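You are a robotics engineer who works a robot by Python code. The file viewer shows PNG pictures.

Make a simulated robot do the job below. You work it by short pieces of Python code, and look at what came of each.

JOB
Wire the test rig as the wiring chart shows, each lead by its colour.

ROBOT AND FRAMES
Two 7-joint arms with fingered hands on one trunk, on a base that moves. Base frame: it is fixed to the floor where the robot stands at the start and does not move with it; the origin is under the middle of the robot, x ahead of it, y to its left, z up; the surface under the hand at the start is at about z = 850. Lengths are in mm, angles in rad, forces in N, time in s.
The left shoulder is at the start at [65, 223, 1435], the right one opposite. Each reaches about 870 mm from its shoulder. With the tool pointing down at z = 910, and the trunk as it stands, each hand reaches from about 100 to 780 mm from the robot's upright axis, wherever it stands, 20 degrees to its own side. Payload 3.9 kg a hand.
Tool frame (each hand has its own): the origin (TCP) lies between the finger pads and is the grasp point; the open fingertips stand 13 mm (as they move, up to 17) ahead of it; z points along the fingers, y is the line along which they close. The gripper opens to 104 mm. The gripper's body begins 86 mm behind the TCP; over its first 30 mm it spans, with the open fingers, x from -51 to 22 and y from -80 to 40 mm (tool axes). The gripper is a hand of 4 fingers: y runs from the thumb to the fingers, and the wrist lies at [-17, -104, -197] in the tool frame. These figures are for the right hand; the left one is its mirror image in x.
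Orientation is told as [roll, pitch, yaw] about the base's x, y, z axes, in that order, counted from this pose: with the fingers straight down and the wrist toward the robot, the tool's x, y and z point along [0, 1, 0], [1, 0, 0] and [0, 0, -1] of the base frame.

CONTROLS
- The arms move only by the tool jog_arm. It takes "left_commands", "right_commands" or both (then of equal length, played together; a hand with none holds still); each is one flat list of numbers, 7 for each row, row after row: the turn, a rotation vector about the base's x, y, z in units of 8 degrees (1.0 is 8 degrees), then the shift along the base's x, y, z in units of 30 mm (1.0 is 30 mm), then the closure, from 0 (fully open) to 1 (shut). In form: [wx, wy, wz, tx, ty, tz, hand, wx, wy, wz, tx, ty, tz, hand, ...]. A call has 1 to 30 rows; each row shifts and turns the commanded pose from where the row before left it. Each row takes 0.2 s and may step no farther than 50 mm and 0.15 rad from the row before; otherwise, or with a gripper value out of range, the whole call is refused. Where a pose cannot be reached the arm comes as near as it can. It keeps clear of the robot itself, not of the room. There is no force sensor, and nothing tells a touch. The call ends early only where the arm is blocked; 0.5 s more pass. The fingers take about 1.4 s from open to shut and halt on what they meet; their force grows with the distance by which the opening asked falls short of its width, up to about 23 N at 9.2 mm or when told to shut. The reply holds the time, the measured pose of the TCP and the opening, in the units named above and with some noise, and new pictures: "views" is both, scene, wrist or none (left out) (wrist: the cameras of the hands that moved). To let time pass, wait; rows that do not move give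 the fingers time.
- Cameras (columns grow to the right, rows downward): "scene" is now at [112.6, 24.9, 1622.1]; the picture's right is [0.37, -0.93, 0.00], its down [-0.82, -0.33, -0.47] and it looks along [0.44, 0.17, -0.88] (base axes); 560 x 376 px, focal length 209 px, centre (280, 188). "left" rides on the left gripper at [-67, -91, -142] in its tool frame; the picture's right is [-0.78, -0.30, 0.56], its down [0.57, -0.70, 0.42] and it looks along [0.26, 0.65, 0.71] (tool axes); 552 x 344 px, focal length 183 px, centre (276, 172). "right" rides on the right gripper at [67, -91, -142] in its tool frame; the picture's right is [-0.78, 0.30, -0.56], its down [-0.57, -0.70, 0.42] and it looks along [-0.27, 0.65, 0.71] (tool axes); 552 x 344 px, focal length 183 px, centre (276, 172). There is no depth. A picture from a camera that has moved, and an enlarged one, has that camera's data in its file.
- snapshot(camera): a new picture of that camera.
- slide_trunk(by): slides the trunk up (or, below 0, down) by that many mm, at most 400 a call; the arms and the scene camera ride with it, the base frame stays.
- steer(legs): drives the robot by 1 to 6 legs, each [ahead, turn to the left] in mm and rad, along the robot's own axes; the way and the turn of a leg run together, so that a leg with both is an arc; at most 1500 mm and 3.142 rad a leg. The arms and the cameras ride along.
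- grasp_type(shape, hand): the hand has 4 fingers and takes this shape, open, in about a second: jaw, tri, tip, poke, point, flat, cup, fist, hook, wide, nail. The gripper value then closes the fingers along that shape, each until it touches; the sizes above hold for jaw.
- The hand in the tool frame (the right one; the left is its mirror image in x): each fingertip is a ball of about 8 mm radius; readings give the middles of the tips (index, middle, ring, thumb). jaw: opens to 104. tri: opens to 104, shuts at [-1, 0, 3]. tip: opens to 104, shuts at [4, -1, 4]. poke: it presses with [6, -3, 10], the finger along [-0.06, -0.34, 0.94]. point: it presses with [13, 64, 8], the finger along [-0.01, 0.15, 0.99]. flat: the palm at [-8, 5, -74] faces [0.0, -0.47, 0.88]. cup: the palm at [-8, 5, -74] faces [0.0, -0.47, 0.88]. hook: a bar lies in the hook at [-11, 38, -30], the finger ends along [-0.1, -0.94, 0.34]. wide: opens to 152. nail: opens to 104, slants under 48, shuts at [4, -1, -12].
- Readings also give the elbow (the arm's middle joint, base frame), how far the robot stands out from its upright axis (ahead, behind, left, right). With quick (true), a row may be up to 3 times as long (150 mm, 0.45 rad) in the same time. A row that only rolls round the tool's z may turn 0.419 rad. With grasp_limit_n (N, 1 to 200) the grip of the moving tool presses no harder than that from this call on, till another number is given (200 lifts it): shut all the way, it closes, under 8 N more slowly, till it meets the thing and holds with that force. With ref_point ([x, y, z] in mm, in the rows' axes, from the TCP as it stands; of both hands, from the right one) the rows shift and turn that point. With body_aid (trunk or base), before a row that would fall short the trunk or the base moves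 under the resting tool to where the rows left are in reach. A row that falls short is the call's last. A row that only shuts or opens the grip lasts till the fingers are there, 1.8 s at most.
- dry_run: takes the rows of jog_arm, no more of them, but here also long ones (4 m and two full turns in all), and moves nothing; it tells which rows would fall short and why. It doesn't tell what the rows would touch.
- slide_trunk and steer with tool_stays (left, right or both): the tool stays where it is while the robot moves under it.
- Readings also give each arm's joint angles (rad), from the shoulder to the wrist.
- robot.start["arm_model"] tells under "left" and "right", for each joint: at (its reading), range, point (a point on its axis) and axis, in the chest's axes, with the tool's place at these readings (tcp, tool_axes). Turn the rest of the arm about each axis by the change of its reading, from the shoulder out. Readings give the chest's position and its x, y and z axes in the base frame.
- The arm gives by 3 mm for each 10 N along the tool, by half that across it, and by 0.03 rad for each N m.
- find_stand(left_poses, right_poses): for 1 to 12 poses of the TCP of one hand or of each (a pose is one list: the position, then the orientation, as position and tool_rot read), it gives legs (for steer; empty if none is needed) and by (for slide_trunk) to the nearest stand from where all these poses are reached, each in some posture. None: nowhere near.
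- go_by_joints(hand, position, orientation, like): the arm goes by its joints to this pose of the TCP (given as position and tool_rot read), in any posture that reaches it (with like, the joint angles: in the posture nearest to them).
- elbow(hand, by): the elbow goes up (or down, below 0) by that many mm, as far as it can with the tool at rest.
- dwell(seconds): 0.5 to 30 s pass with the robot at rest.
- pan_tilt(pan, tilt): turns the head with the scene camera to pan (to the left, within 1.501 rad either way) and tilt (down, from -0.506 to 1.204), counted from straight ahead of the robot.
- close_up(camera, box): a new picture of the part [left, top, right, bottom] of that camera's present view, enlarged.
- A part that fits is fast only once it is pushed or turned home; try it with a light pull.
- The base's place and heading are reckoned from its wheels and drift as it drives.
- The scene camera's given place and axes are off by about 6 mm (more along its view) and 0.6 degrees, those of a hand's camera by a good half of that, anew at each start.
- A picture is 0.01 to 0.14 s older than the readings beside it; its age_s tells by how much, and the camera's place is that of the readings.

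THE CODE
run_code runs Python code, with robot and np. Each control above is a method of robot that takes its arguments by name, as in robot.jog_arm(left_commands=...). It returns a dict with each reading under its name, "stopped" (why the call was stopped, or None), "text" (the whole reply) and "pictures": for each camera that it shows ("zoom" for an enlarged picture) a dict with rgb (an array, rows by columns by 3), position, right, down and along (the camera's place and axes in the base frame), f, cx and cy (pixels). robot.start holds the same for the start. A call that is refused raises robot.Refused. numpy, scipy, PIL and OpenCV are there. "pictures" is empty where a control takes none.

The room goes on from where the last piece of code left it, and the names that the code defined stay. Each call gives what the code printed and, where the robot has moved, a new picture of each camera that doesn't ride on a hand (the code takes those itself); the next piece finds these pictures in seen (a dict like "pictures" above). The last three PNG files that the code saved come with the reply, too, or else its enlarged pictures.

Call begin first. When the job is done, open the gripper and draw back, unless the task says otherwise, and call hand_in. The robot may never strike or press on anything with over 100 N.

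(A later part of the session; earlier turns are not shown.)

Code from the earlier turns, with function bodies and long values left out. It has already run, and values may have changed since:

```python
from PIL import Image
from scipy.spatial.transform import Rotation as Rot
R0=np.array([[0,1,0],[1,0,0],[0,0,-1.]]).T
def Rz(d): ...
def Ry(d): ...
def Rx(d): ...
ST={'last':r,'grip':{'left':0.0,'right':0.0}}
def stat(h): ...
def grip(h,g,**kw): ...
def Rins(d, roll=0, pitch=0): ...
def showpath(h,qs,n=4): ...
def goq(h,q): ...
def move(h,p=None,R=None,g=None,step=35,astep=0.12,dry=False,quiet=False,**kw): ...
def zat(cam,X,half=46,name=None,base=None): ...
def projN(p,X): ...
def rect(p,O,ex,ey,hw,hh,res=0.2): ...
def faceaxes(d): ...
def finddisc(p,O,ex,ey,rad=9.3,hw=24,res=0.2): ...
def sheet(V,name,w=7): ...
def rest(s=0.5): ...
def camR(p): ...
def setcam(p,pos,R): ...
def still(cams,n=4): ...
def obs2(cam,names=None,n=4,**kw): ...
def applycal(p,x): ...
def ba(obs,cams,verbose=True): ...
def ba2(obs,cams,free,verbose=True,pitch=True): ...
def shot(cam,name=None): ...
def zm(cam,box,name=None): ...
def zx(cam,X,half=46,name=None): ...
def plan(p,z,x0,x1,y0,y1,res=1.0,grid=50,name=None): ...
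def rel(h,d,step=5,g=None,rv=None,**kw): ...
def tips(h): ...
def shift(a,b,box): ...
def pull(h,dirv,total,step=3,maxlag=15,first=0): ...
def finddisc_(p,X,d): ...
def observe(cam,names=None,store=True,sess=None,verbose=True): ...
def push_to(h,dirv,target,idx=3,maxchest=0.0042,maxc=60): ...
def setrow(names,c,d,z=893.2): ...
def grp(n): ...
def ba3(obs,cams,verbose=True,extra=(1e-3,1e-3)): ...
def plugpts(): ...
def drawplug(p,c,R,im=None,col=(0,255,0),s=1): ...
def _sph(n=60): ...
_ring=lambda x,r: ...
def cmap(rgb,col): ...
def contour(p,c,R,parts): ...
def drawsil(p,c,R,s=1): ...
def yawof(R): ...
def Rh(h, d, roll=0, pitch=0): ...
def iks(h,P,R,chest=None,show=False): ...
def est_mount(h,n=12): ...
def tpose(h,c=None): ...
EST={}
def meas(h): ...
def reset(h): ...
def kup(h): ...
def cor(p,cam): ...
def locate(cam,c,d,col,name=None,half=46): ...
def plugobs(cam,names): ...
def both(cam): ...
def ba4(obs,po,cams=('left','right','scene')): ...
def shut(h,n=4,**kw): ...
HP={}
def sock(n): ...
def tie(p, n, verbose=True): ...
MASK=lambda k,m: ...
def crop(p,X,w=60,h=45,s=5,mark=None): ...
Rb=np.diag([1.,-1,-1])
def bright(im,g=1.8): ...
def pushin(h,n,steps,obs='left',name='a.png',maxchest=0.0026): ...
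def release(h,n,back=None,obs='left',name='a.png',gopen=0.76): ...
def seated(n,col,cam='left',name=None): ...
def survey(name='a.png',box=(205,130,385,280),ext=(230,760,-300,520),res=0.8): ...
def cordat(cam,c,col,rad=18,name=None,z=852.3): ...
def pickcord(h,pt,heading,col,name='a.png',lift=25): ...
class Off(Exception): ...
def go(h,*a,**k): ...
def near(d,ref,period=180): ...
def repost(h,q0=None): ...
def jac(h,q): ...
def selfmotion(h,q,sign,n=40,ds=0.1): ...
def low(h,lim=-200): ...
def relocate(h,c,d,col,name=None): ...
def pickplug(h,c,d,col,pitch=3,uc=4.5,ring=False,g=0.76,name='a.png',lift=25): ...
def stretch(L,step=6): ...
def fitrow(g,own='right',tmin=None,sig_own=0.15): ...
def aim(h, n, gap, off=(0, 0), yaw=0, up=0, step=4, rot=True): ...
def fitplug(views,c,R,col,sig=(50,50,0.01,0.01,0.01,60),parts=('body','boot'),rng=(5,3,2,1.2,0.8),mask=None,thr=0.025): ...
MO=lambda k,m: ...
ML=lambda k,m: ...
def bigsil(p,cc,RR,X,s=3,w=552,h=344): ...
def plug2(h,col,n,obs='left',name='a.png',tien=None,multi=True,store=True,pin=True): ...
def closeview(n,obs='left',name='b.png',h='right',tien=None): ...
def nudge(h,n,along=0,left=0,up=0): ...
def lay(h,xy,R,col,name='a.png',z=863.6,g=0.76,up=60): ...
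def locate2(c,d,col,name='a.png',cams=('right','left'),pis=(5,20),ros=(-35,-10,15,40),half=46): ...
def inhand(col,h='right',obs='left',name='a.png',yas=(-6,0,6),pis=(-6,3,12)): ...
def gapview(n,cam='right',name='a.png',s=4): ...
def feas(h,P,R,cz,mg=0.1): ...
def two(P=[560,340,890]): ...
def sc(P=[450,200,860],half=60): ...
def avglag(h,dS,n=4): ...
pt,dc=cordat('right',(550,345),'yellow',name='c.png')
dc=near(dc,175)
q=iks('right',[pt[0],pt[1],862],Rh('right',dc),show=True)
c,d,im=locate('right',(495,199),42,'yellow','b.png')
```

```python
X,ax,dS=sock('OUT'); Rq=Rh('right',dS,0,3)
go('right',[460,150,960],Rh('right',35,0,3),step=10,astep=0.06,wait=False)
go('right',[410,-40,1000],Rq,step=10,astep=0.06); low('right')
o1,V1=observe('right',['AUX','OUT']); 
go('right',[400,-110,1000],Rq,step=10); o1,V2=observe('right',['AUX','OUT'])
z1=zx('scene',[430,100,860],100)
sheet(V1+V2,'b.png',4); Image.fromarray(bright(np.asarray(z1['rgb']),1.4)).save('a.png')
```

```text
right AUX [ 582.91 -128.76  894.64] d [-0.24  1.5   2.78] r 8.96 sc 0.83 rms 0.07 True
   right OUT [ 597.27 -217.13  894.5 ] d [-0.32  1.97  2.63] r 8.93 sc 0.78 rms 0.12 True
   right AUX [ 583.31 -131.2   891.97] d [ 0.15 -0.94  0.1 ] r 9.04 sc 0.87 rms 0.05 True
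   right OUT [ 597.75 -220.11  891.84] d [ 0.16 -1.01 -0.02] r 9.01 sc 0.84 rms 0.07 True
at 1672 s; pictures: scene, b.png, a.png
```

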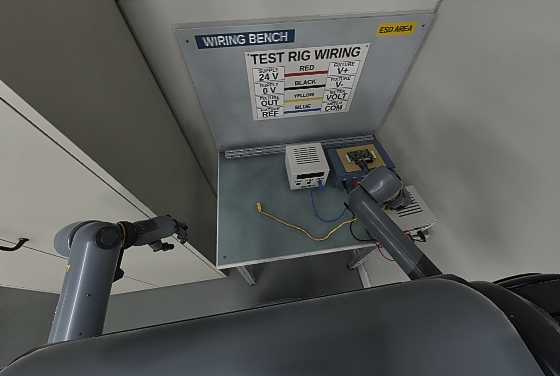

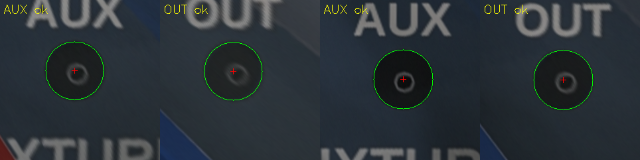

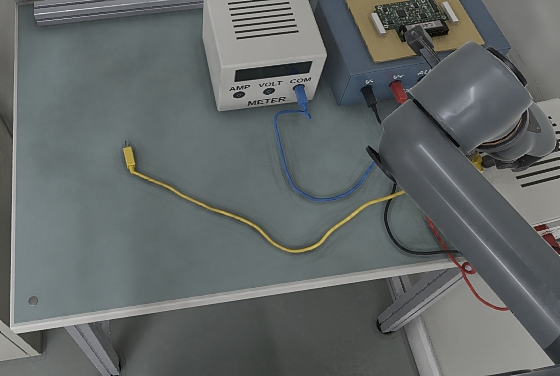

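```python
fitrow('F'); X,ax,dS=sock('OUT'); Rq=Rh('right',dS,0,3)
go('right',[500,-130,1020],Rq,step=10,wait=False)
go('right',X-ax*47+[0,0,120],Rq,step=10); low('right')
go('right',X-ax*46+[0,0,45],Rq,step=8)
go('left',[440,330,1010],Rz(-45)@R0,step=30,wait=False)
go('left',[505,110,975],Rz(-45)@R0,step=20,wait=False)
go('left',[522,70,960],Rz(-45)@R0,step=10); low('left')
z=zx('left',X-ax*50+[0,0,30],120); Image.fromarray(bright(np.asarray(z['rgb']),1.4)).save('b.png')
aim('right','OUT',10,up=1)
cc,RR,zo,zl=plug2('right','yellow','OUT'); print(ST['last']['right_fingertips'], meas('right')[0]-EST['right'][0])
```

```text
row F [ 583.31 -131.19  891.96    9.2 ] change [ 0.15 -0.93  0.09 -0.03] other cam offset [0. 0. 0.] cost 0.1
left t 1689.6 pos [524.4, 69.4, 960.0] rpy [ -0.17   0.17 -45.32] w 16.3 elbow [225.3, 408.1, 1204.9] q [0.771, -0.124, -1.07, 1.028, 0.428, -0.848, 0.33] out [596.0, 235.0, 295.0, 585.0] chest z 1403.9
 hand vs socket rpy [-0.01 -4.    0.  ]
 tie OUT shift [-1.32 -0.75 -0.07] r 8.95 sc 0.69 rms 0.24
   (86, 79) c [ 2.83 -0.92  7.82] tip-socket [-11.23   0.92  -1.64] rpy [-6.09 -0.91  0.65]
   (84, 79) c [ 2.89 -0.56  8.06] tip-socket [-11.17   1.08  -1.55] rpy [ 2.94 -1.58  1.69]
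   (83, 78) c [ 2.87 -0.63  8.01] tip-socket [-11.18   1.02  -1.61] rpy [ 2.66 -1.37  1.42]
[[7.9, 10.3, 3.6], [-11.2, 10.7, 4.3], [-30.1, -4.1, -64.7], [0.6, -12.9, 2.9]] [ 0.    0.68 -0.67]
at 1693 s; pictures: scene, b.png, a.png
```

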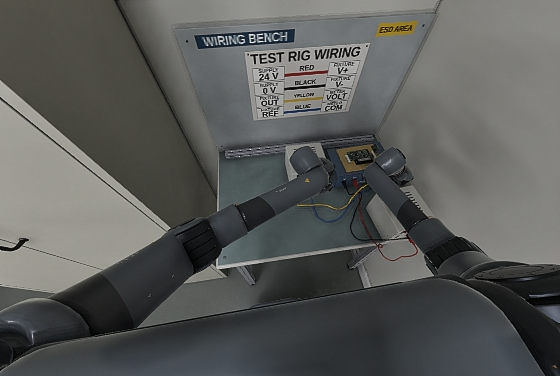

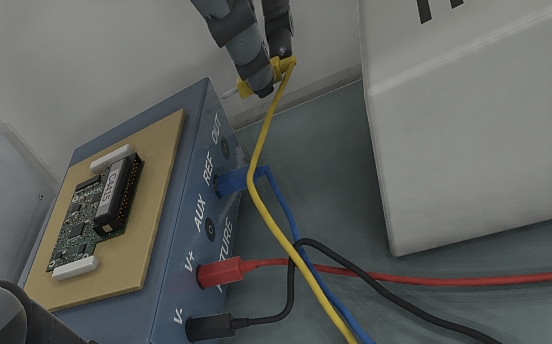

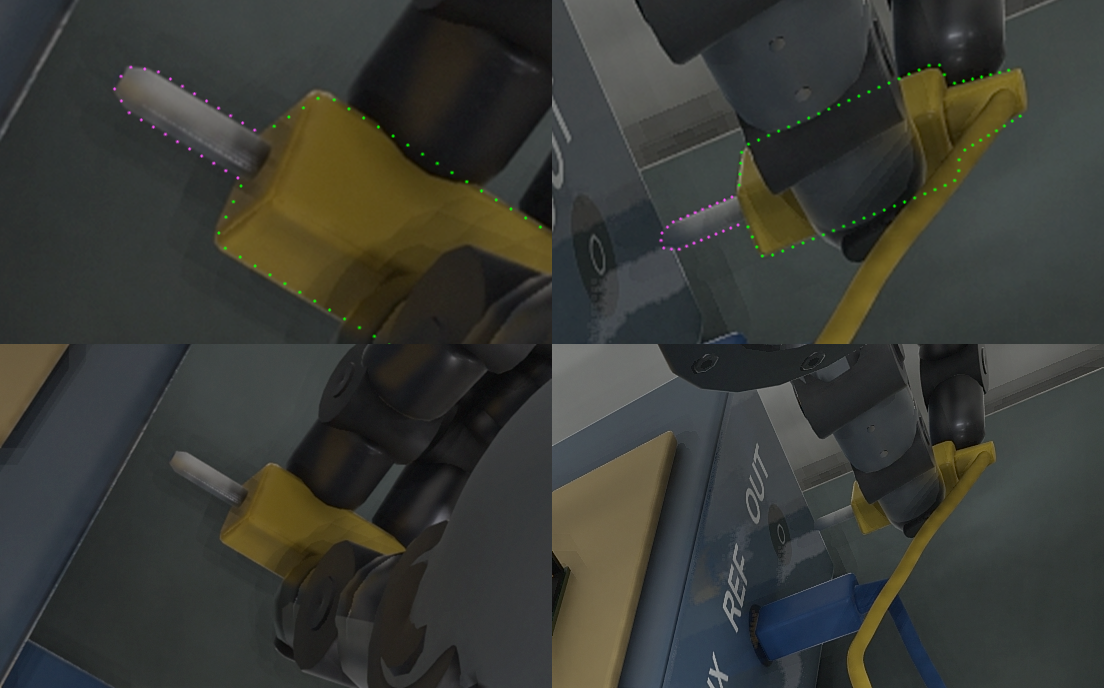

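```python
aim('right','OUT',2.5,off=(0,-0.3),up=1,step=2)
closeview('OUT'); print(meas('right')[0]-EST['right'][0])
```

```text
hand vs socket rpy [-0.04 -3.87 -0.6 ]
 tie OUT shift [-1.36 -0.76 -0.09] r 8.91 sc 0.62 rms 0.25
[-0.6  -0.35  0.16]
at 1694 s; pictures: scene, b.png
```

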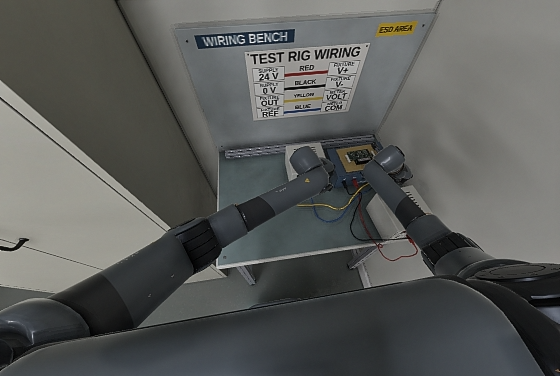

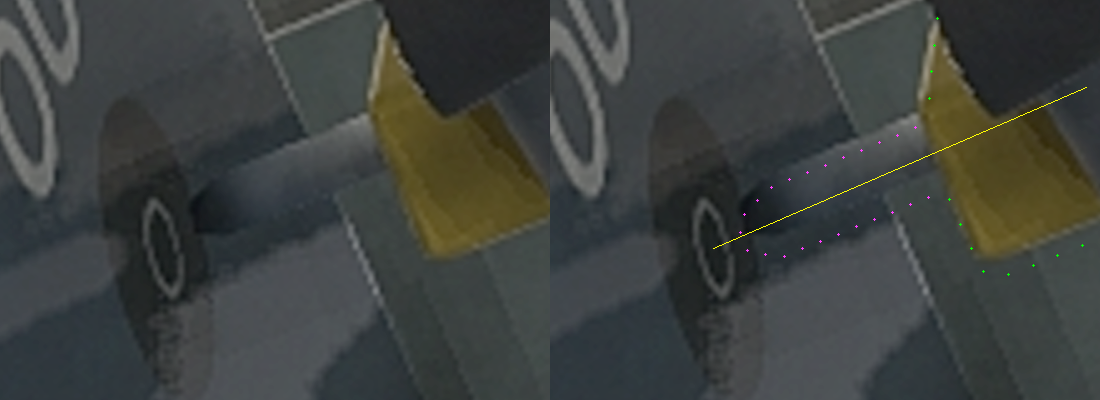

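```python
nudge('right','OUT',0.8,0,-0.5); closeview('OUT'); print(meas('right')[0]-EST['right'][0])
```

```text
tie OUT shift [-1.27 -0.73 -0.05] r 9.03 sc 0.58 rms 0.53
[ 0.4  -0.84  1.06]
at 1695 s; pictures: scene, b.png
```

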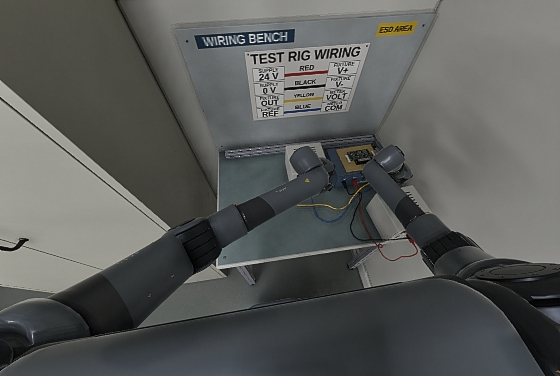

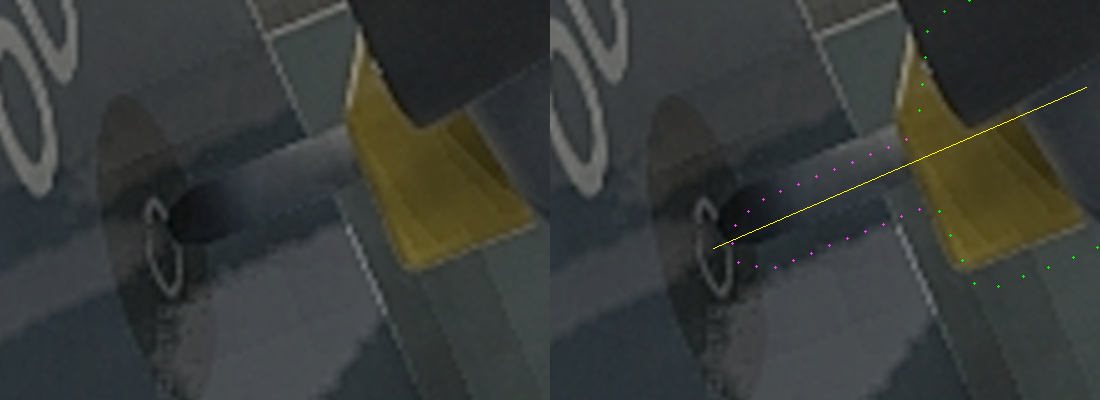

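```python
nudge('right','OUT',0,0.3,-0.6); closeview('OUT'); print(meas('right')[0]-EST['right'][0])
```

```text
tie OUT shift [-1.33 -0.74 -0.1 ] r 8.93 sc 0.60 rms 0.35
[ 0.75 -0.47  0.18]
at 1696 s; pictures: scene, b.png
```

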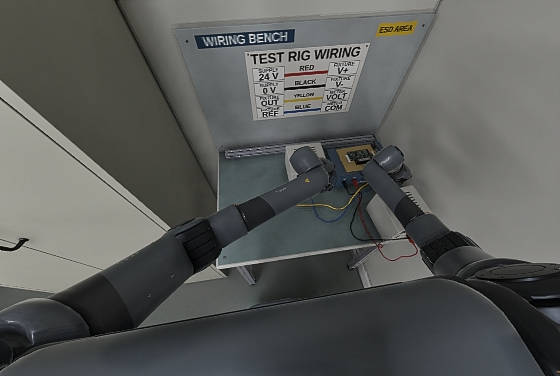

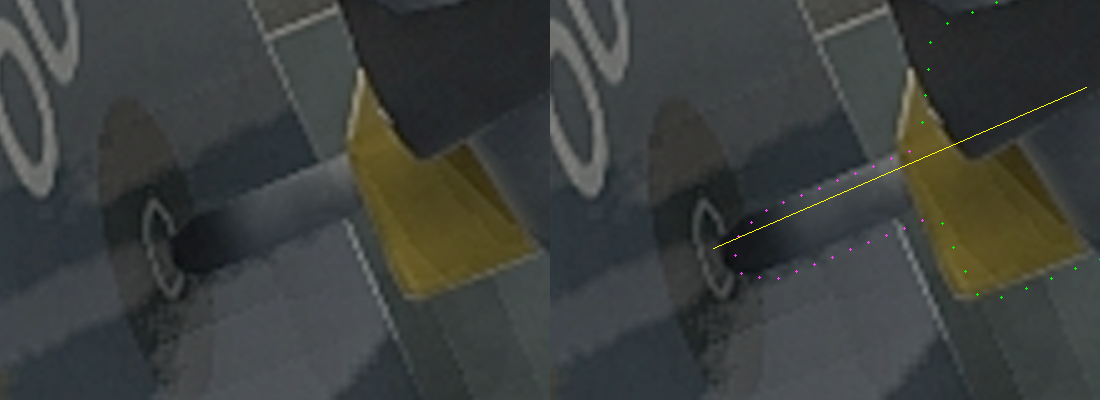

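```python
nudge('right','OUT',0,0,0.35)
pushin('right','OUT',[1.5,2,2,2,2,2,2],maxchest=0.0016)
```

```text
cmd depth -0.6 lag [ 0.77  0.52 -0.35] rot [-0.05 -0.16 -0.19] chest -0.0001 [[7.9, 10.3], [-11.2, 10.7], [0.6, -12.9]]
cmd depth 1.4 lag [-0.51 -0.44 -0.5 ] rot [-0.09 -0.15 -0.19] chest 0.0 [[7.9, 10.3], [-11.2, 10.7], [0.6, -12.9]]
cmd depth 3.4 lag [-0.15 -0.26 -0.14] rot [-0.02 -0.07 -0.15] chest 0.0003 [[7.7, 8.2], [-11.2, 10.7], [-0.7, -13.4]]
cmd depth 5.4 lag [-1.33 -0.26  0.62] rot [-0.    0.03 -0.2 ] chest 0.0005 [[7.7, 8.2], [-11.2, 10.7], [-0.7, -13.4]]
cmd depth 7.4 lag [-0.61 -1.6   0.37] rot [-0.11 -0.08 -0.13] chest 0.0006 [[7.7, 8.2], [-11.2, 10.7], [0.1, -12.4]]
cmd depth 9.4 lag [-1.65 -0.37  0.89] rot [-0.16  0.05 -0.18] chest 0.0008 [[7.7, 8.2], [-11.2, 10.7], [-1.1, -13.3]]
cmd depth 11.4 lag [-2.78 -0.39  0.33] rot [-0.16  0.05 -0.26] chest 0.0012 [[7.7, 8.2], [-11.2, 10.7], [-1.1, -13.3]]
at 1705 s; pictures: scene, a.png
```

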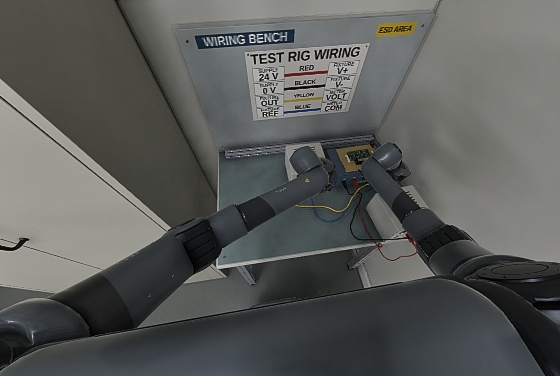

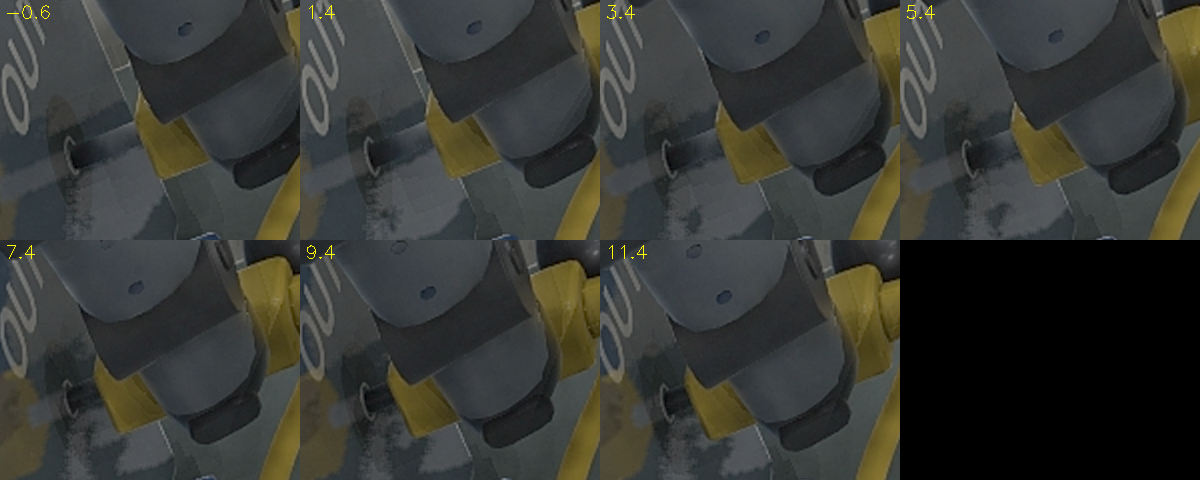

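```python
nudge('right','OUT',0,0.8,0)
pushin('right','OUT',[2,2,1.5,1.2,1.0],maxchest=0.0022)
```

```text
cmd depth 13.4 lag [-4.58 -1.02 -0.1 ] rot [-0.17  0.23 -0.38] chest 0.0017 [[8.2, 10.2], [-11.2, 10.7], [-1.1, -13.3]]
cmd depth 15.4 lag [-5.74 -1.47 -0.48] rot [-0.19  0.23 -0.4 ] chest 0.002 [[8.2, 10.2], [-11.2, 10.7], [-1.1, -13.3]]
cmd depth 16.9 lag [-3.57 -0.49  1.05] rot [-0.17  0.18 -0.36] chest 0.0015 [[8.2, 10.2], [-11.2, 10.7], [-0.2, -12.3]]
cmd depth 18.1 lag [-4.78 -0.53  1.26] rot [-0.16  0.22 -0.35] chest 0.0017 [[8.2, 10.2], [-11.2, 10.7], [0.0, -12.4]]
cmd depth 19.1 lag [-5.59 -0.64  1.22] rot [-0.18  0.31 -0.35] chest 0.002 [[8.2, 10.2], [-11.2, 10.7], [-0.2, -11.0]]
at 1712 s; pictures: scene, a.png
```

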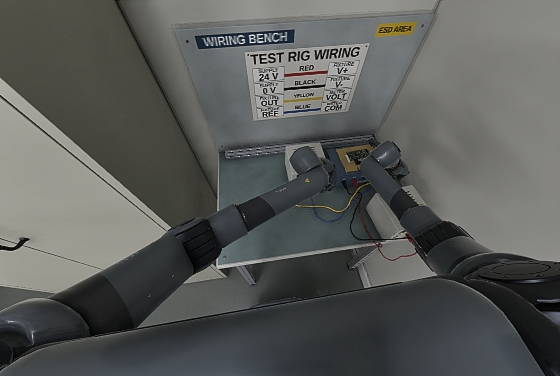

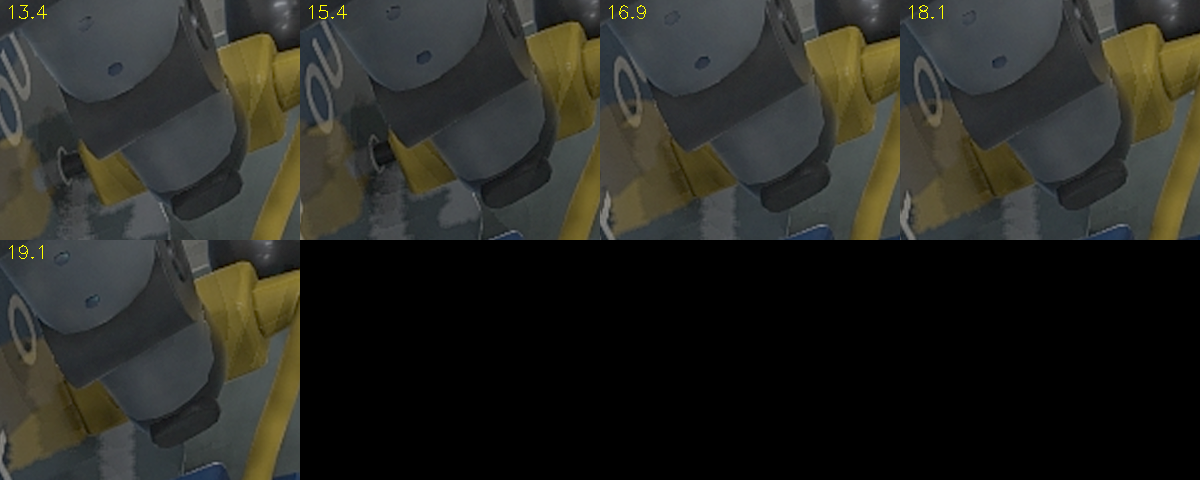

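```python
release('right','OUT',back=5.8,gopen=0.79)
go('right',X-ax*74+[0,0,90],Rh('right',dS+4,0,0),step=15); gapview('OUT',name='b.png',s=3)
go('left',[480,200,1020],step=25,wait=False); go('left',[400,460,1050],Rz(-25)@R0,step=30); low('left')
go('right',[440,-190,1070],Rz(-10)@R0,step=25); low('right')
zs=survey('c.png')
```

```text
unloaded chest 0.0007 [-0.5  -0.21  0.26]
pull chest 0.0003 [ 0.4   1.11 -0.17]
grip 0.79 w 22.4 [[8.1, 19.2, 4.1], [-11.2, 18.2, 3.6], [-29.8, -7.0, -55.0], [-0.1, -20.3, 2.9]]
view off face deg 2.715837042753455 dist 253.41344275286318
left t 1729.7 pos [400.3, 460.0, 1050.9] rpy [  0.     0.11 -24.92] w 16.3 elbow [-11.0, 614.4, 1149.9] q [-0.126, 0.545, -0.356, 2.3, 0.449, -1.281, 0.065] out [571.0, 235.0, 437.0, 593.0] chest z 1404.9
right t 1734.7 pos [439.9, -188.9, 1069.6] rpy [ -0.23  -0.06 -10.08] w 22.6 elbow [17.1, -98.9, 1146.2] q [-0.286, 0.396, 0.382, 2.169, 0.438, -1.349, 0.124] out [510.0, 235.0, 437.0, 536.0] chest z 1404.1
at 1735 s; pictures: scene, a.png, b.png, c.png
```

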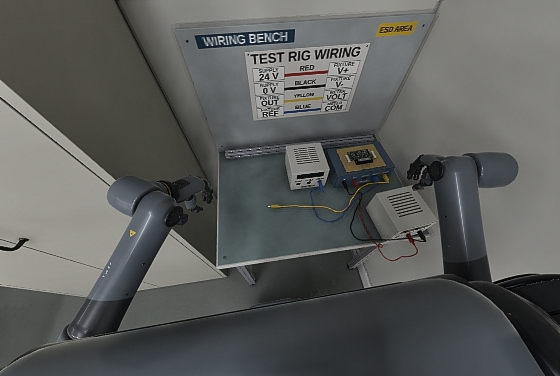

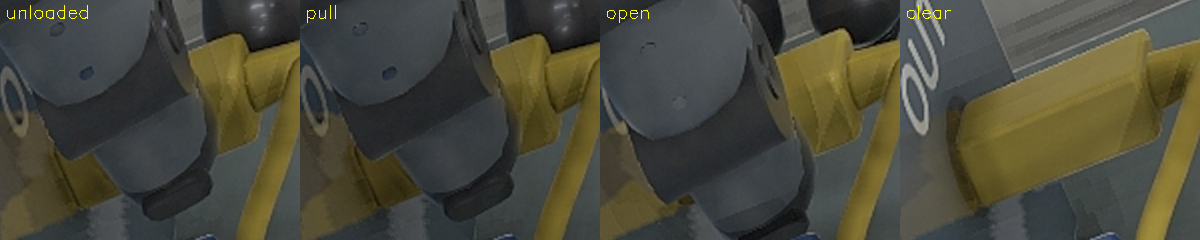

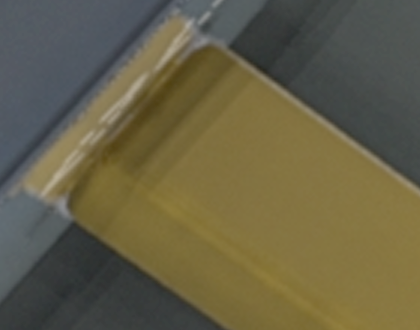

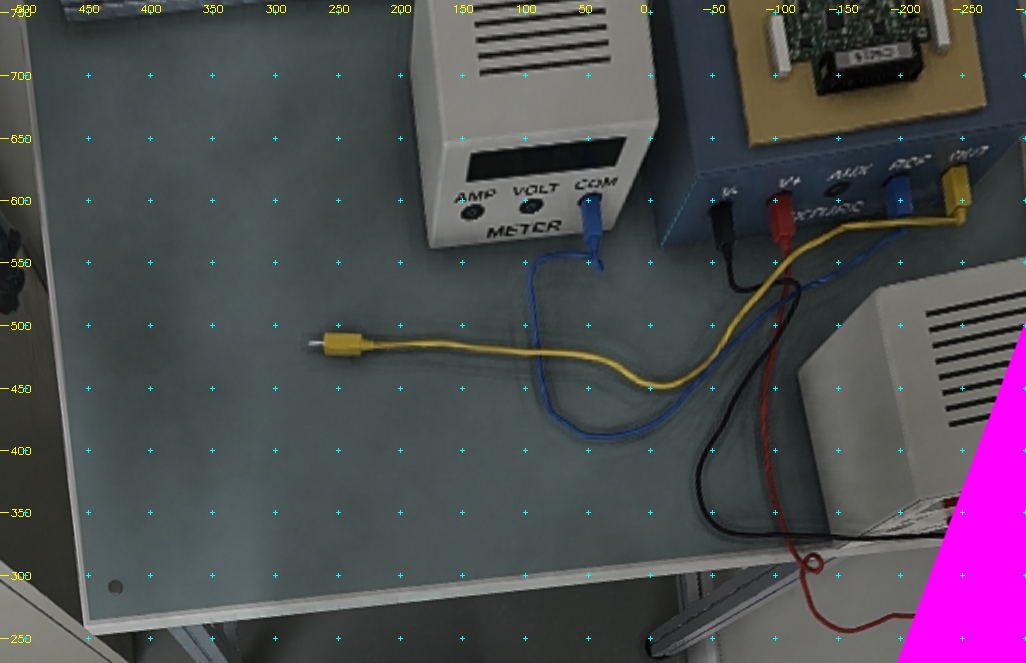

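```python
grip('right',0.76)
go('left',[340,510,1020],Rz(-45)@R0,step=25); low('left')
go('right',[460,100,1040],Rh('right',88),step=30,wait=False)
go('right',[481,240,925],Rh('right',90,0,3),step=20); low('right')
cc,RR=locate2(np.array([483,246,857.]),90,'yellow',pis=(0,8),ros=(-20,0,20))
```

```text
grip 0.76 w 24.6 [[8.9, 19.9, 3.6], [-10.8, 20.5, 4.5], [-29.4, -7.5, -53.6], [0.5, -21.3, 2.8]]
(154, 137) [484.93 245.84 857.12] [ 2.86 -0.83 89.16]
(154, 136) [484.92 245.83 857.12] [ 2.86 -0.93 89.24]
(154, 136) [484.92 245.84 857.13] [ 2.81 -0.89 89.2 ]
(154, 136) [484.92 245.83 857.12] [ 2.89 -0.94 89.25]
at 1743 s; pictures: scene, a.png
```

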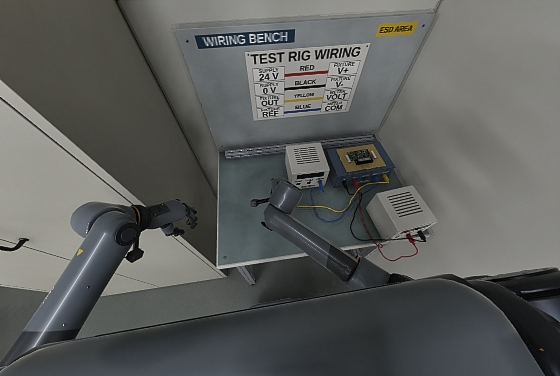

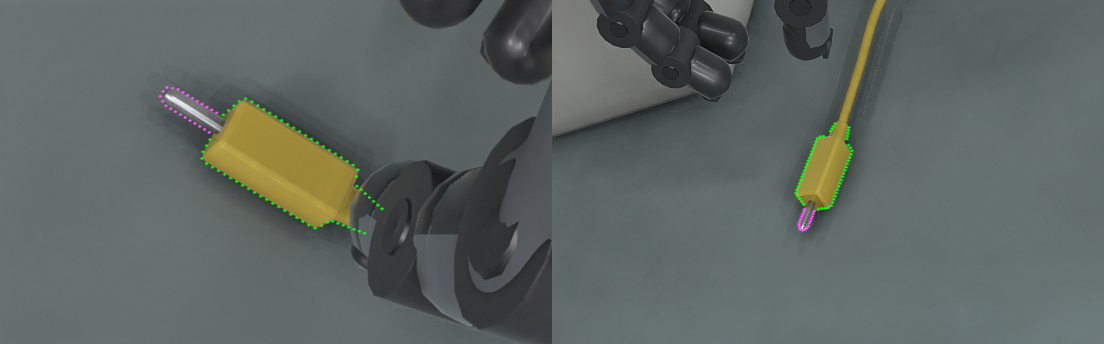

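```python
pickplug('right',np.array([485.2,245.7,856]),89.2,'yellow',pitch=3.5,uc=4.8,name='b.png')
HP['right']=(np.array([4.2,-1.0,7.0]),Rb@Ry(3.5))
X,ax,dS=sock('VOLT'); Rq=Rh('right',dS,0,4)
go('right',[470,225,915],Rh('right',35,0,3),step=6,astep=0.05,wait=False)
go('right',[440,130,935],Rh('right',dS+6,0,4),step=8,astep=0.05); low('right')
go('left',[460,440,980],Rz(-45)@R0,step=20,wait=False); go('left',[515,390,935],Rz(-45)@R0,step=15); low('left')
o1,V1=observe('right',['AMP','VOLT']); o2,V2=observe('left',['AMP','VOLT'])
fitrow('M')
z1=zx('left',[480,80,880],100); Image.fromarray(bright(np.asarray(z1['rgb']),1.4)).save('a.png')
```

```text
grip 0.76 w 24.6 [[8.9, 19.9, 3.6], [-10.8, 20.5, 4.5], [-29.4, -7.5, -53.6], [0.5, -21.3, 2.8]]
refit [485.18 246.34 856.  ] 88.4 (63, 60)
touch [ 0.73 -0.43 -0.76]
  shut 1748.4 2.8 [[6.9, 8.8, 5.1], [-10.9, 9.9, 4.3], [-0.5, -13.1, 3.3]]
  shut 1749.3 1.7 [[6.3, 7.7, 5.0], [-10.9, 9.9, 4.3], [-0.5, -13.1, 3.3]]
  shut 1750.0 1.7 [[7.4, 8.9, 5.8], [-10.9, 9.9, 4.3], [-0.5, -13.1, 3.3]]
  shut 1750.7 1.7 [[7.4, 8.9, 5.8], [-10.9, 9.9, 4.3], [-0.5, -13.1, 3.3]]
[[7.4, 8.9, 5.8], [-11.1, 9.6, 3.5], [0.5, -13.0, 3.0]]
   right AMP [566.21 146.54 891.22] d [ 0.02 -0.2  -0.71] r 9.02 sc 0.92 rms 0.04 True
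   right VOLT [571.   101.56 891.07] d [ 0.05 -0.43 -0.86] r 9.01 sc 0.92 rms 0.03 True
   left AMP [566.31 145.59 890.49] d [ 0.12 -1.15 -1.43] r 9.10 sc 0.92 rms 0.11 True
   left VOLT [571.1  100.59 890.51] d [ 0.15 -1.4  -1.42] r 9.08 sc 0.91 rms 0.13 True
row M [570.64 102.07 891.84   6.04] change [-0.3   0.07 -0.09 -0.04] other cam offset [ 0.38 -0.06  0.42] cost 0.2
at 1765 s; pictures: scene, b.png, a.png
```

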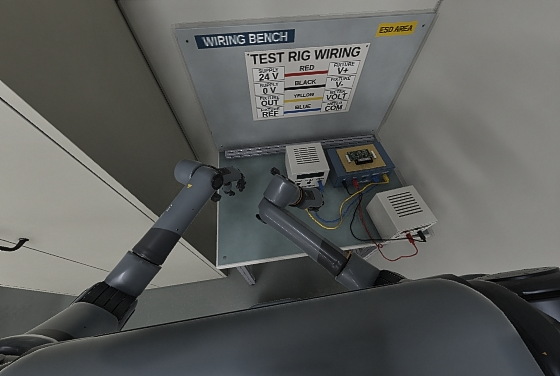

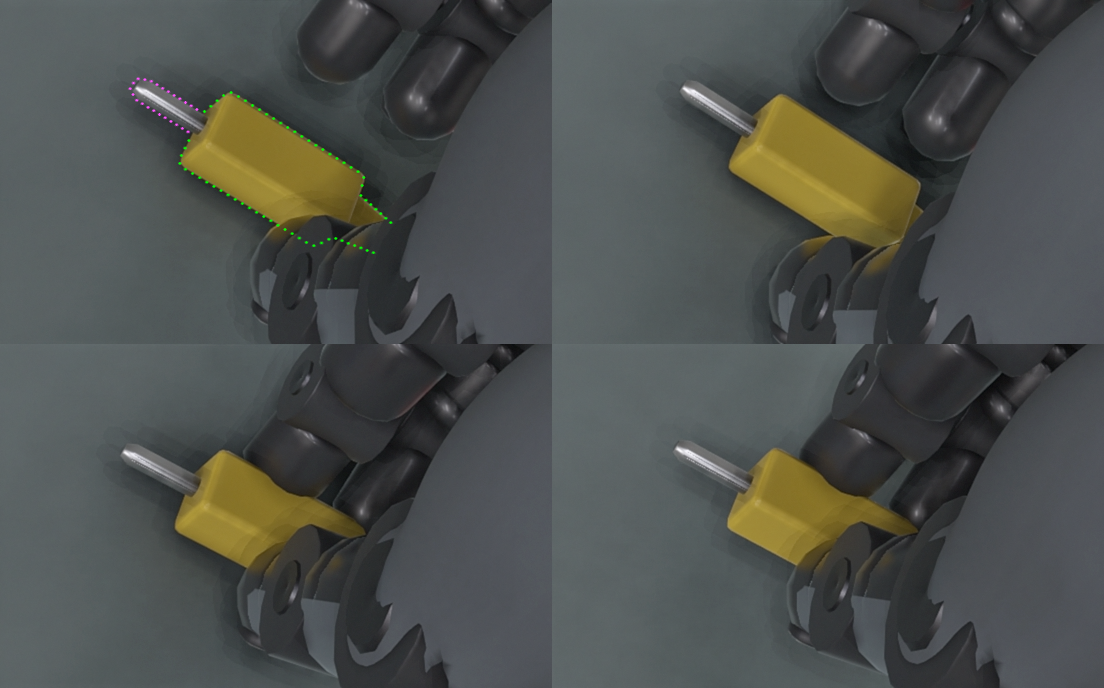

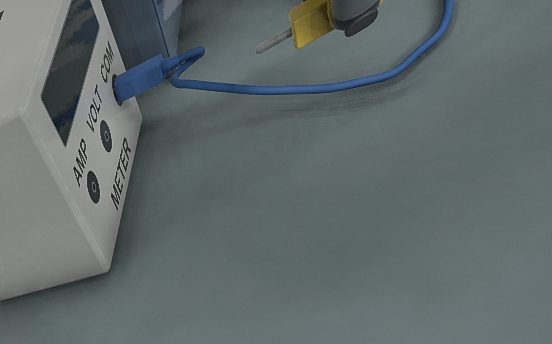

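```python
X,ax,dS=sock('VOLT'); Rq=Rh('right',dS,0,4.5)
go('right',X-ax*43+[0,0,42],Rq,step=8)
aim('right','VOLT',10,up=1.5); low('right')
cc,RR,zo,zl=plug2('right','yellow','VOLT'); print(ST['last']['right_fingertips'], meas('right')[0]-EST['right'][0])
```

```text
hand vs socket rpy [ 0.04 -5.   -0.  ]
 tie VOLT shift [ 0.3  -0.05  0.35] r 9.08 sc 0.88 rms 0.10
   (89, 83) c [ 4.54 -2.76  7.53] tip-socket [-9.97  3.23 -1.64] rpy [-4.98  0.94  2.82]
   (91, 82) c [ 4.52 -2.07  7.91] tip-socket [-10.     3.41  -1.5 ] rpy [ 7.95 -0.12  4.55]
   (89, 81) c [ 4.52 -2.85  7.49] tip-socket [-9.98  3.2  -1.66] rpy [-5.35  1.06  2.56]
[[7.8, 7.8, 5.0], [-10.8, 8.6, 3.7], [-29.3, -5.1, -64.1], [-0.9, -12.8, 3.6]] [-0.31  0.03  0.08]
at 1771 s; pictures: scene, a.png
```

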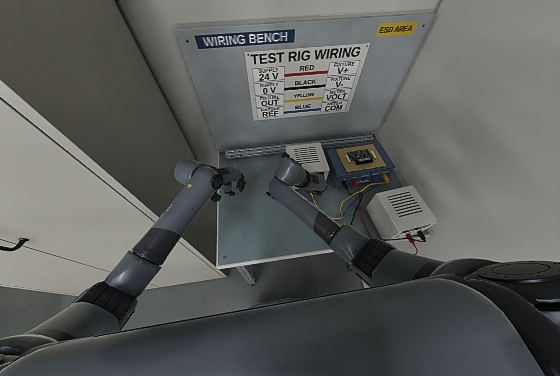

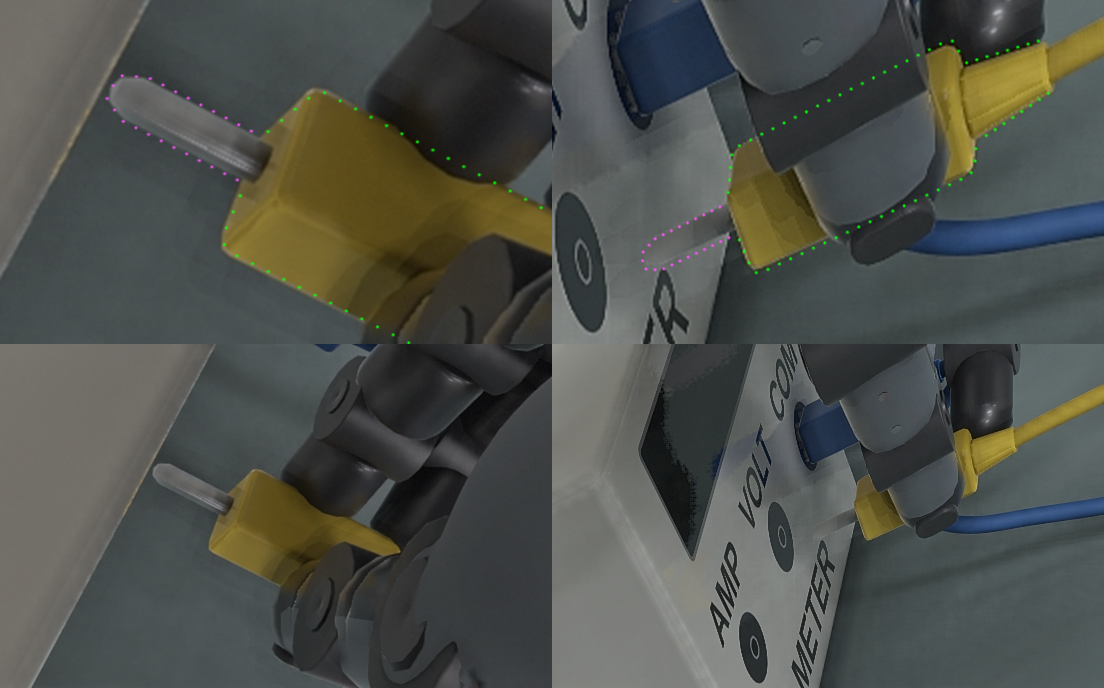

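```python
aim('right','VOLT',6,yaw=0.5,up=0.5,step=2)
cc,RR,zo,zl=plug2('right','yellow','VOLT',multi=False)
aim('right','VOLT',2.5,up=0.5,step=2,rot=False)
closeview('VOLT'); print(ST['last']['right_fingertips'], meas('right')[0]-EST['right'][0])
```

```text
hand vs socket rpy [ 0.06 -6.42 -2.31]
 tie VOLT shift [ 0.28 -0.08  0.38] r 9.08 sc 0.88 rms 0.09
   (82, 71) c [ 3.88 -3.14  6.93] tip-socket [-6.96  0.48  0.87] rpy [-3.5  -0.57 -0.11]
 hand vs socket rpy [ 0.15 -6.36 -2.46]
 tie VOLT shift [ 0.29 -0.05  0.34] r 9.07 sc 0.84 rms 0.13
[[7.8, 7.8, 5.0], [-10.8, 8.6, 3.7], [-29.3, -5.1, -64.1], [-0.9, -12.8, 3.6]] [-0.15 -0.31  0.43]
at 1774 s; pictures: scene, a.png, b.png
```

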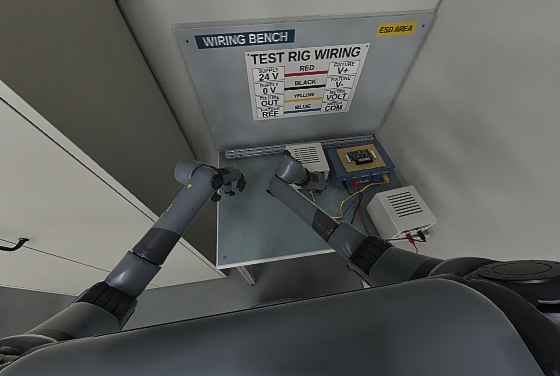

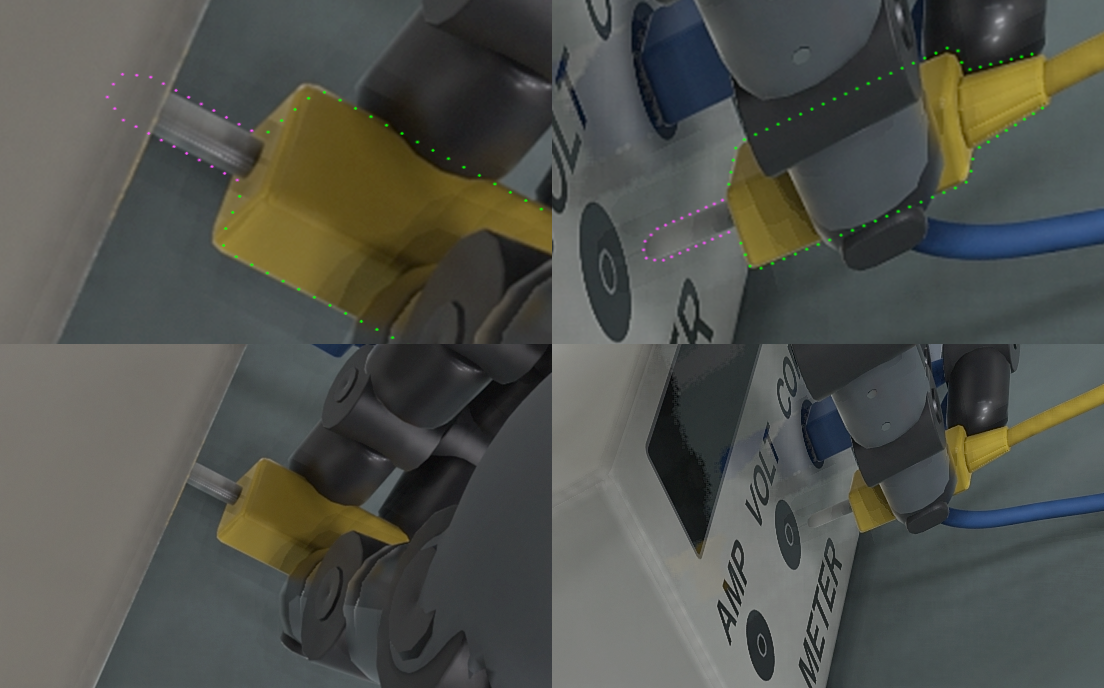

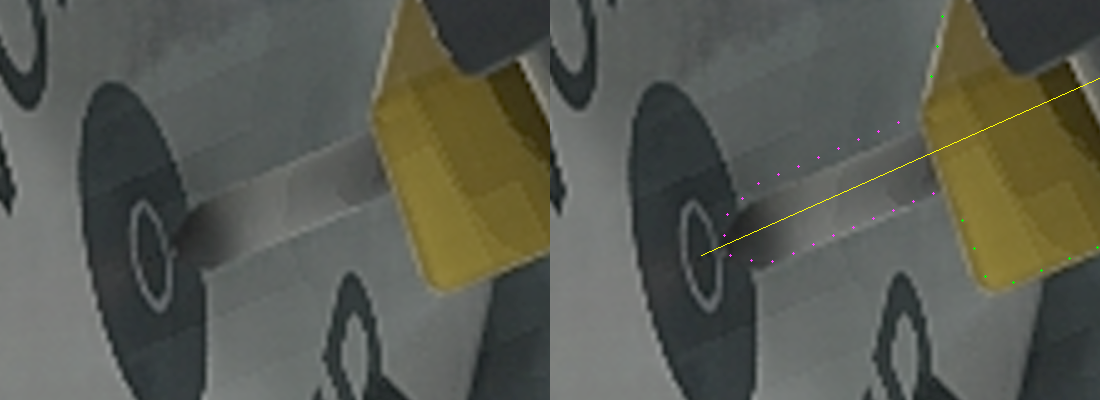

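```python
nudge('right','VOLT',0,0.3,0.3)
pushin('right','VOLT',[2,2,2,2,2,2,2],maxchest=0.0016)
```

```text
cmd depth -0.6 lag [ 1.12 -0.71  0.16] rot [ 0.02  0.05 -0.14] chest -0.0001 [[7.8, 7.8], [-10.8, 8.6], [-0.9, -12.8]]
cmd depth 1.4 lag [ 0.2  -0.16  0.16] rot [ 0.03 -0.03 -0.02] chest 0.0 [[7.8, 7.8], [-10.7, 9.8], [-0.9, -12.8]]
cmd depth 3.4 lag [-0.06  0.07  0.93] rot [-0.02  0.01 -0.13] chest 0.0003 [[7.8, 7.8], [-10.7, 9.8], [-0.9, -12.8]]
cmd depth 5.4 lag [ 0.26  0.59 -0.46] rot [ 0.1   0.04 -0.12] chest 0.0004 [[7.8, 7.8], [-11.3, 9.5], [-1.4, -14.3]]
cmd depth 7.4 lag [-1.08 -0.06  1.18] rot [ 0.01  0.04 -0.14] chest 0.0003 [[7.8, 7.8], [-10.8, 9.0], [-0.7, -12.8]]
cmd depth 9.4 lag [-1.45 -0.8   1.47] rot [-0.09  0.23 -0.25] chest 0.0009 [[7.8, 7.8], [-10.8, 9.0], [-1.9, -13.3]]
cmd depth 11.4 lag [-2.6  -0.49  1.3 ] rot [-0.11  0.23 -0.3 ] chest 0.0012 [[7.8, 7.8], [-10.8, 9.0], [-1.9, -13.3]]
at 1784 s; pictures: scene, a.png
```

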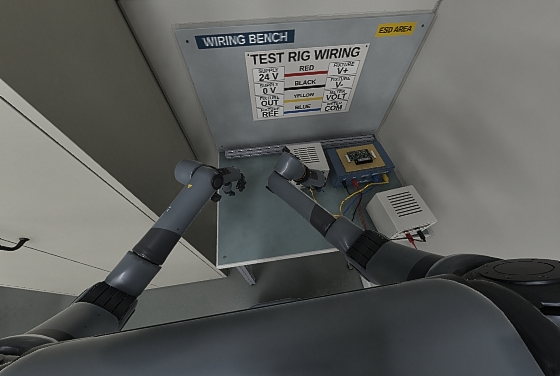

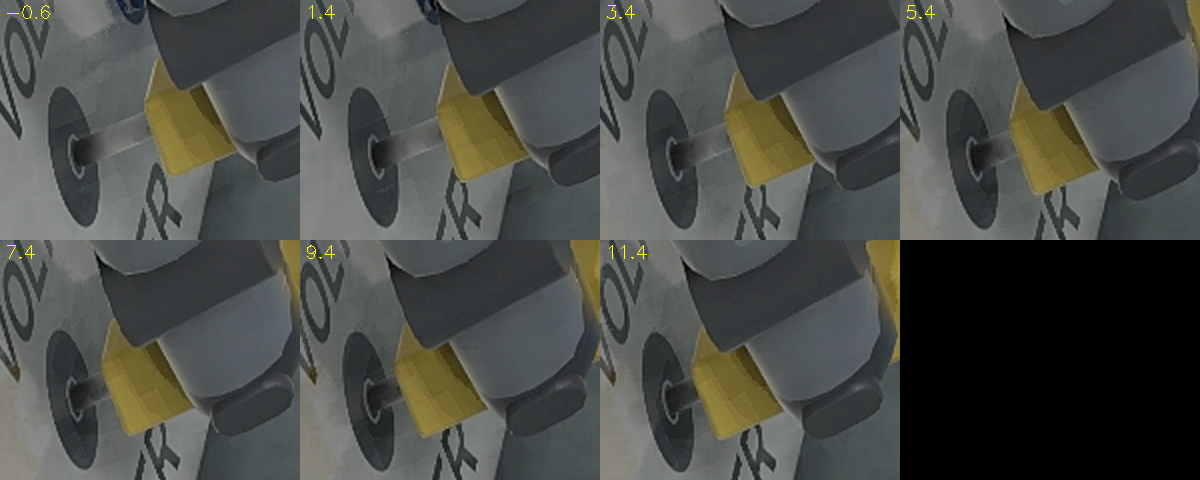

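```python
pushin('right','VOLT',[2,2,1.5,1.2,1.0],maxchest=0.0022)
```

```text
cmd depth 13.4 lag [-4.48 -0.55  0.71] rot [-0.07  0.33 -0.26] chest 0.0017 [[7.8, 7.8], [-10.8, 9.0], [-1.9, -13.3]]
cmd depth 15.4 lag [-5.16 -1.02  0.96] rot [-0.09  0.43 -0.36] chest 0.0022 [[7.8, 7.8], [-10.8, 9.0], [-3.6, -12.6]]
cmd depth 16.9 lag [-6.11 -1.45  0.4 ] rot [-0.08  0.45 -0.34] chest 0.0026 [[7.8, 7.8], [-10.8, 9.0], [-3.6, -12.6]]
at 1788 s; pictures: scene, a.png
```

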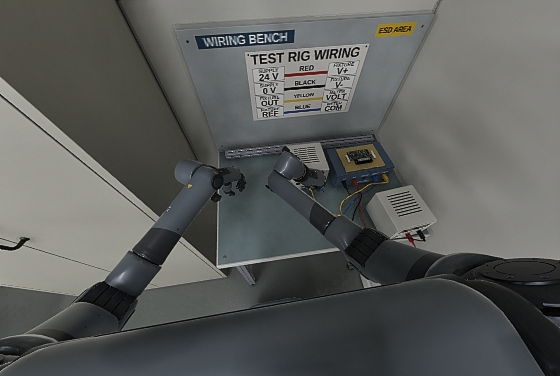

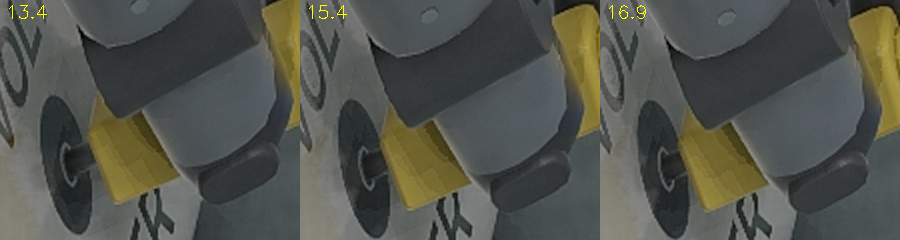

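```python
go('right',EST['right'][0]-ax*7,step=1.5,update=False)
la=avglag('right',dS,3); print('unloaded',la,ST['last']['chest axes'][0][2])
grip('right',0.79); lb=avglag('right',dS,3); print('open',lb)
z=zx('left',X-ax*15,46); z,f=tie(z,'AMP' if False else 'VOLT')
res=[fitplug([z],X-ax*19.5,Rz(dS)@Rx(ro),'yellow',sig=(5,0.3,0.3,10,2,2),rng=(3,2,1.2,0.8),mask=ML) for ro in (-10,0,10)]
for cc,RR,q in res: print(Rz(dS).T@(cc+RR[:,0]*15-X),Rot.from_matrix(Rz(dS).T@RR).as_euler('xyz',degrees=True),q)
Image.fromarray(bright(np.hstack([np.asarray(z['rgb']),drawsil(z,cc,RR)]),1.4)).save('a.png')
```

```text
unloaded [0.32 0.4  1.2 ] 0.0007
grip 0.79 w 23.9 [[7.7, 19.0, 4.6], [-11.2, 17.6, 4.3], [-30.6, -7.9, -54.2], [0.3, -20.3, 3.4]]
open [ 1.53 -0.81 -0.36]
 tie VOLT shift [0.2  0.03 0.14] r 9.06 sc 0.58 rms 0.81
[-4.82 -0.19  0.3 ] [ 1.41 -0.18 -0.18] (24, 24)
[-4.81 -0.16  0.23] [ 2.51 -0.04 -0.14] (24, 24)
[-4.84 -0.18  0.2 ] [ 3.64 -0.   -0.22] (23, 23)
at 1794 s; pictures: scene, a.png
```

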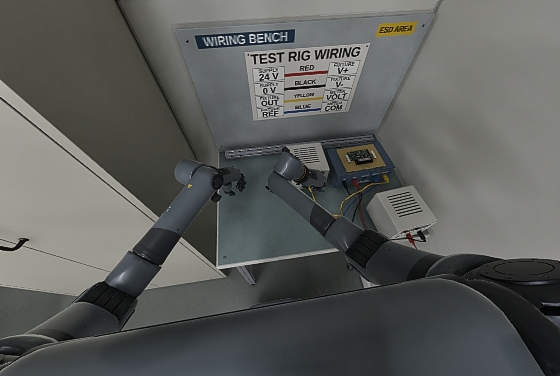

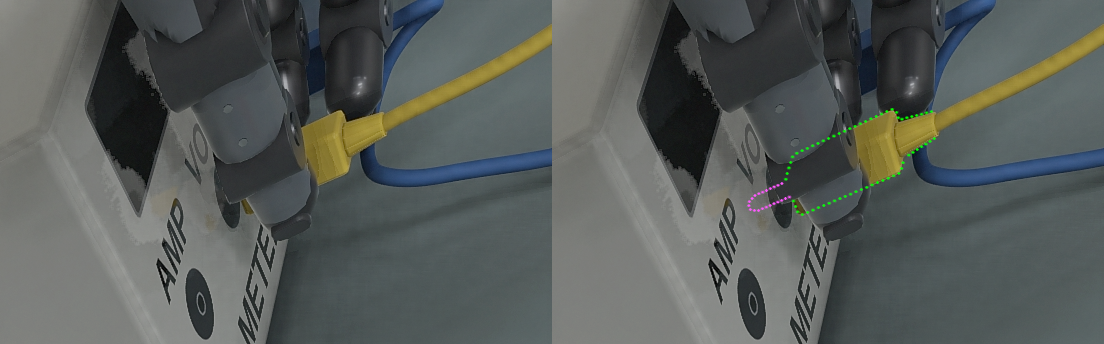

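```python
Rq=Rh('right',dS,0,5); cpl=X-ax*19.8
HP['right']=(np.array([5.5,0.2,6.0]),Rq.T@Rz(dS))
go('right',cpl-Rq@HP['right'][0],Rq,step=1.5,astep=0.03,update=False)
l0=avglag('right',dS,4); print('free',l0)
shut('right',5)
l1=avglag('right',dS,4); print('shut',l1,ST['last']['right_fingertips'])
pushin('right','VOLT',[2,2,2,1.5,1.2,1.0],maxchest=0.0023)
```

```text
free [1.52 0.74 0.46]
  shut 1798.9 6.3 [[8.5, 9.5, 3.3], [-10.5, 9.4, 3.7], [0.6, -11.8, 2.0]]
  shut 1799.6 5.3 [[8.5, 9.5, 3.3], [-10.5, 9.4, 3.7], [0.6, -11.8, 2.0]]
shut [1.51 0.62 0.46] [[8.5, 9.5, 3.3], [-10.5, 9.4, 3.7], [-30.3, -5.0, -62.7], [0.6, -11.8, 2.0]]
cmd depth 10.9 lag [-0.31  0.46  0.63] rot [-0.26 -0.1  -0.  ] chest 0.0003 [[8.5, 9.5], [-10.5, 9.4], [0.6, -11.8]]
cmd depth 12.9 lag [-2.05 -1.03 -0.64] rot [-0.24  0.01 -0.  ] chest 0.001 [[8.5, 9.5], [-10.5, 9.4], [0.6, -11.8]]
cmd depth 14.9 lag [-2.79 -0.8  -0.55] rot [-0.32  0.11 -0.17] chest 0.0018 [[8.5, 9.5], [-10.3, 9.9], [-1.0, -11.1]]
cmd depth 16.4 lag [-4.23 -0.59 -0.55] rot [-0.35  0.12 -0.21] chest 0.0019 [[8.5, 9.5], [-10.3, 9.9], [-1.0, -11.1]]
cmd depth 17.6 lag [-3.96 -0.06 -0.65] rot [-0.39  0.2  -0.12] chest 0.0023 [[8.5, 9.5], [-10.3, 9.9], [-1.0, -11.1]]
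cmd depth 18.6 lag [-3.48 -0.94 -0.08] rot [-0.4   0.06 -0.14] chest 0.0017 [[8.5, 9.5], [-10.3, 9.9], [-1.0, -11.1]]
at 1809 s; pictures: scene, a.png
```

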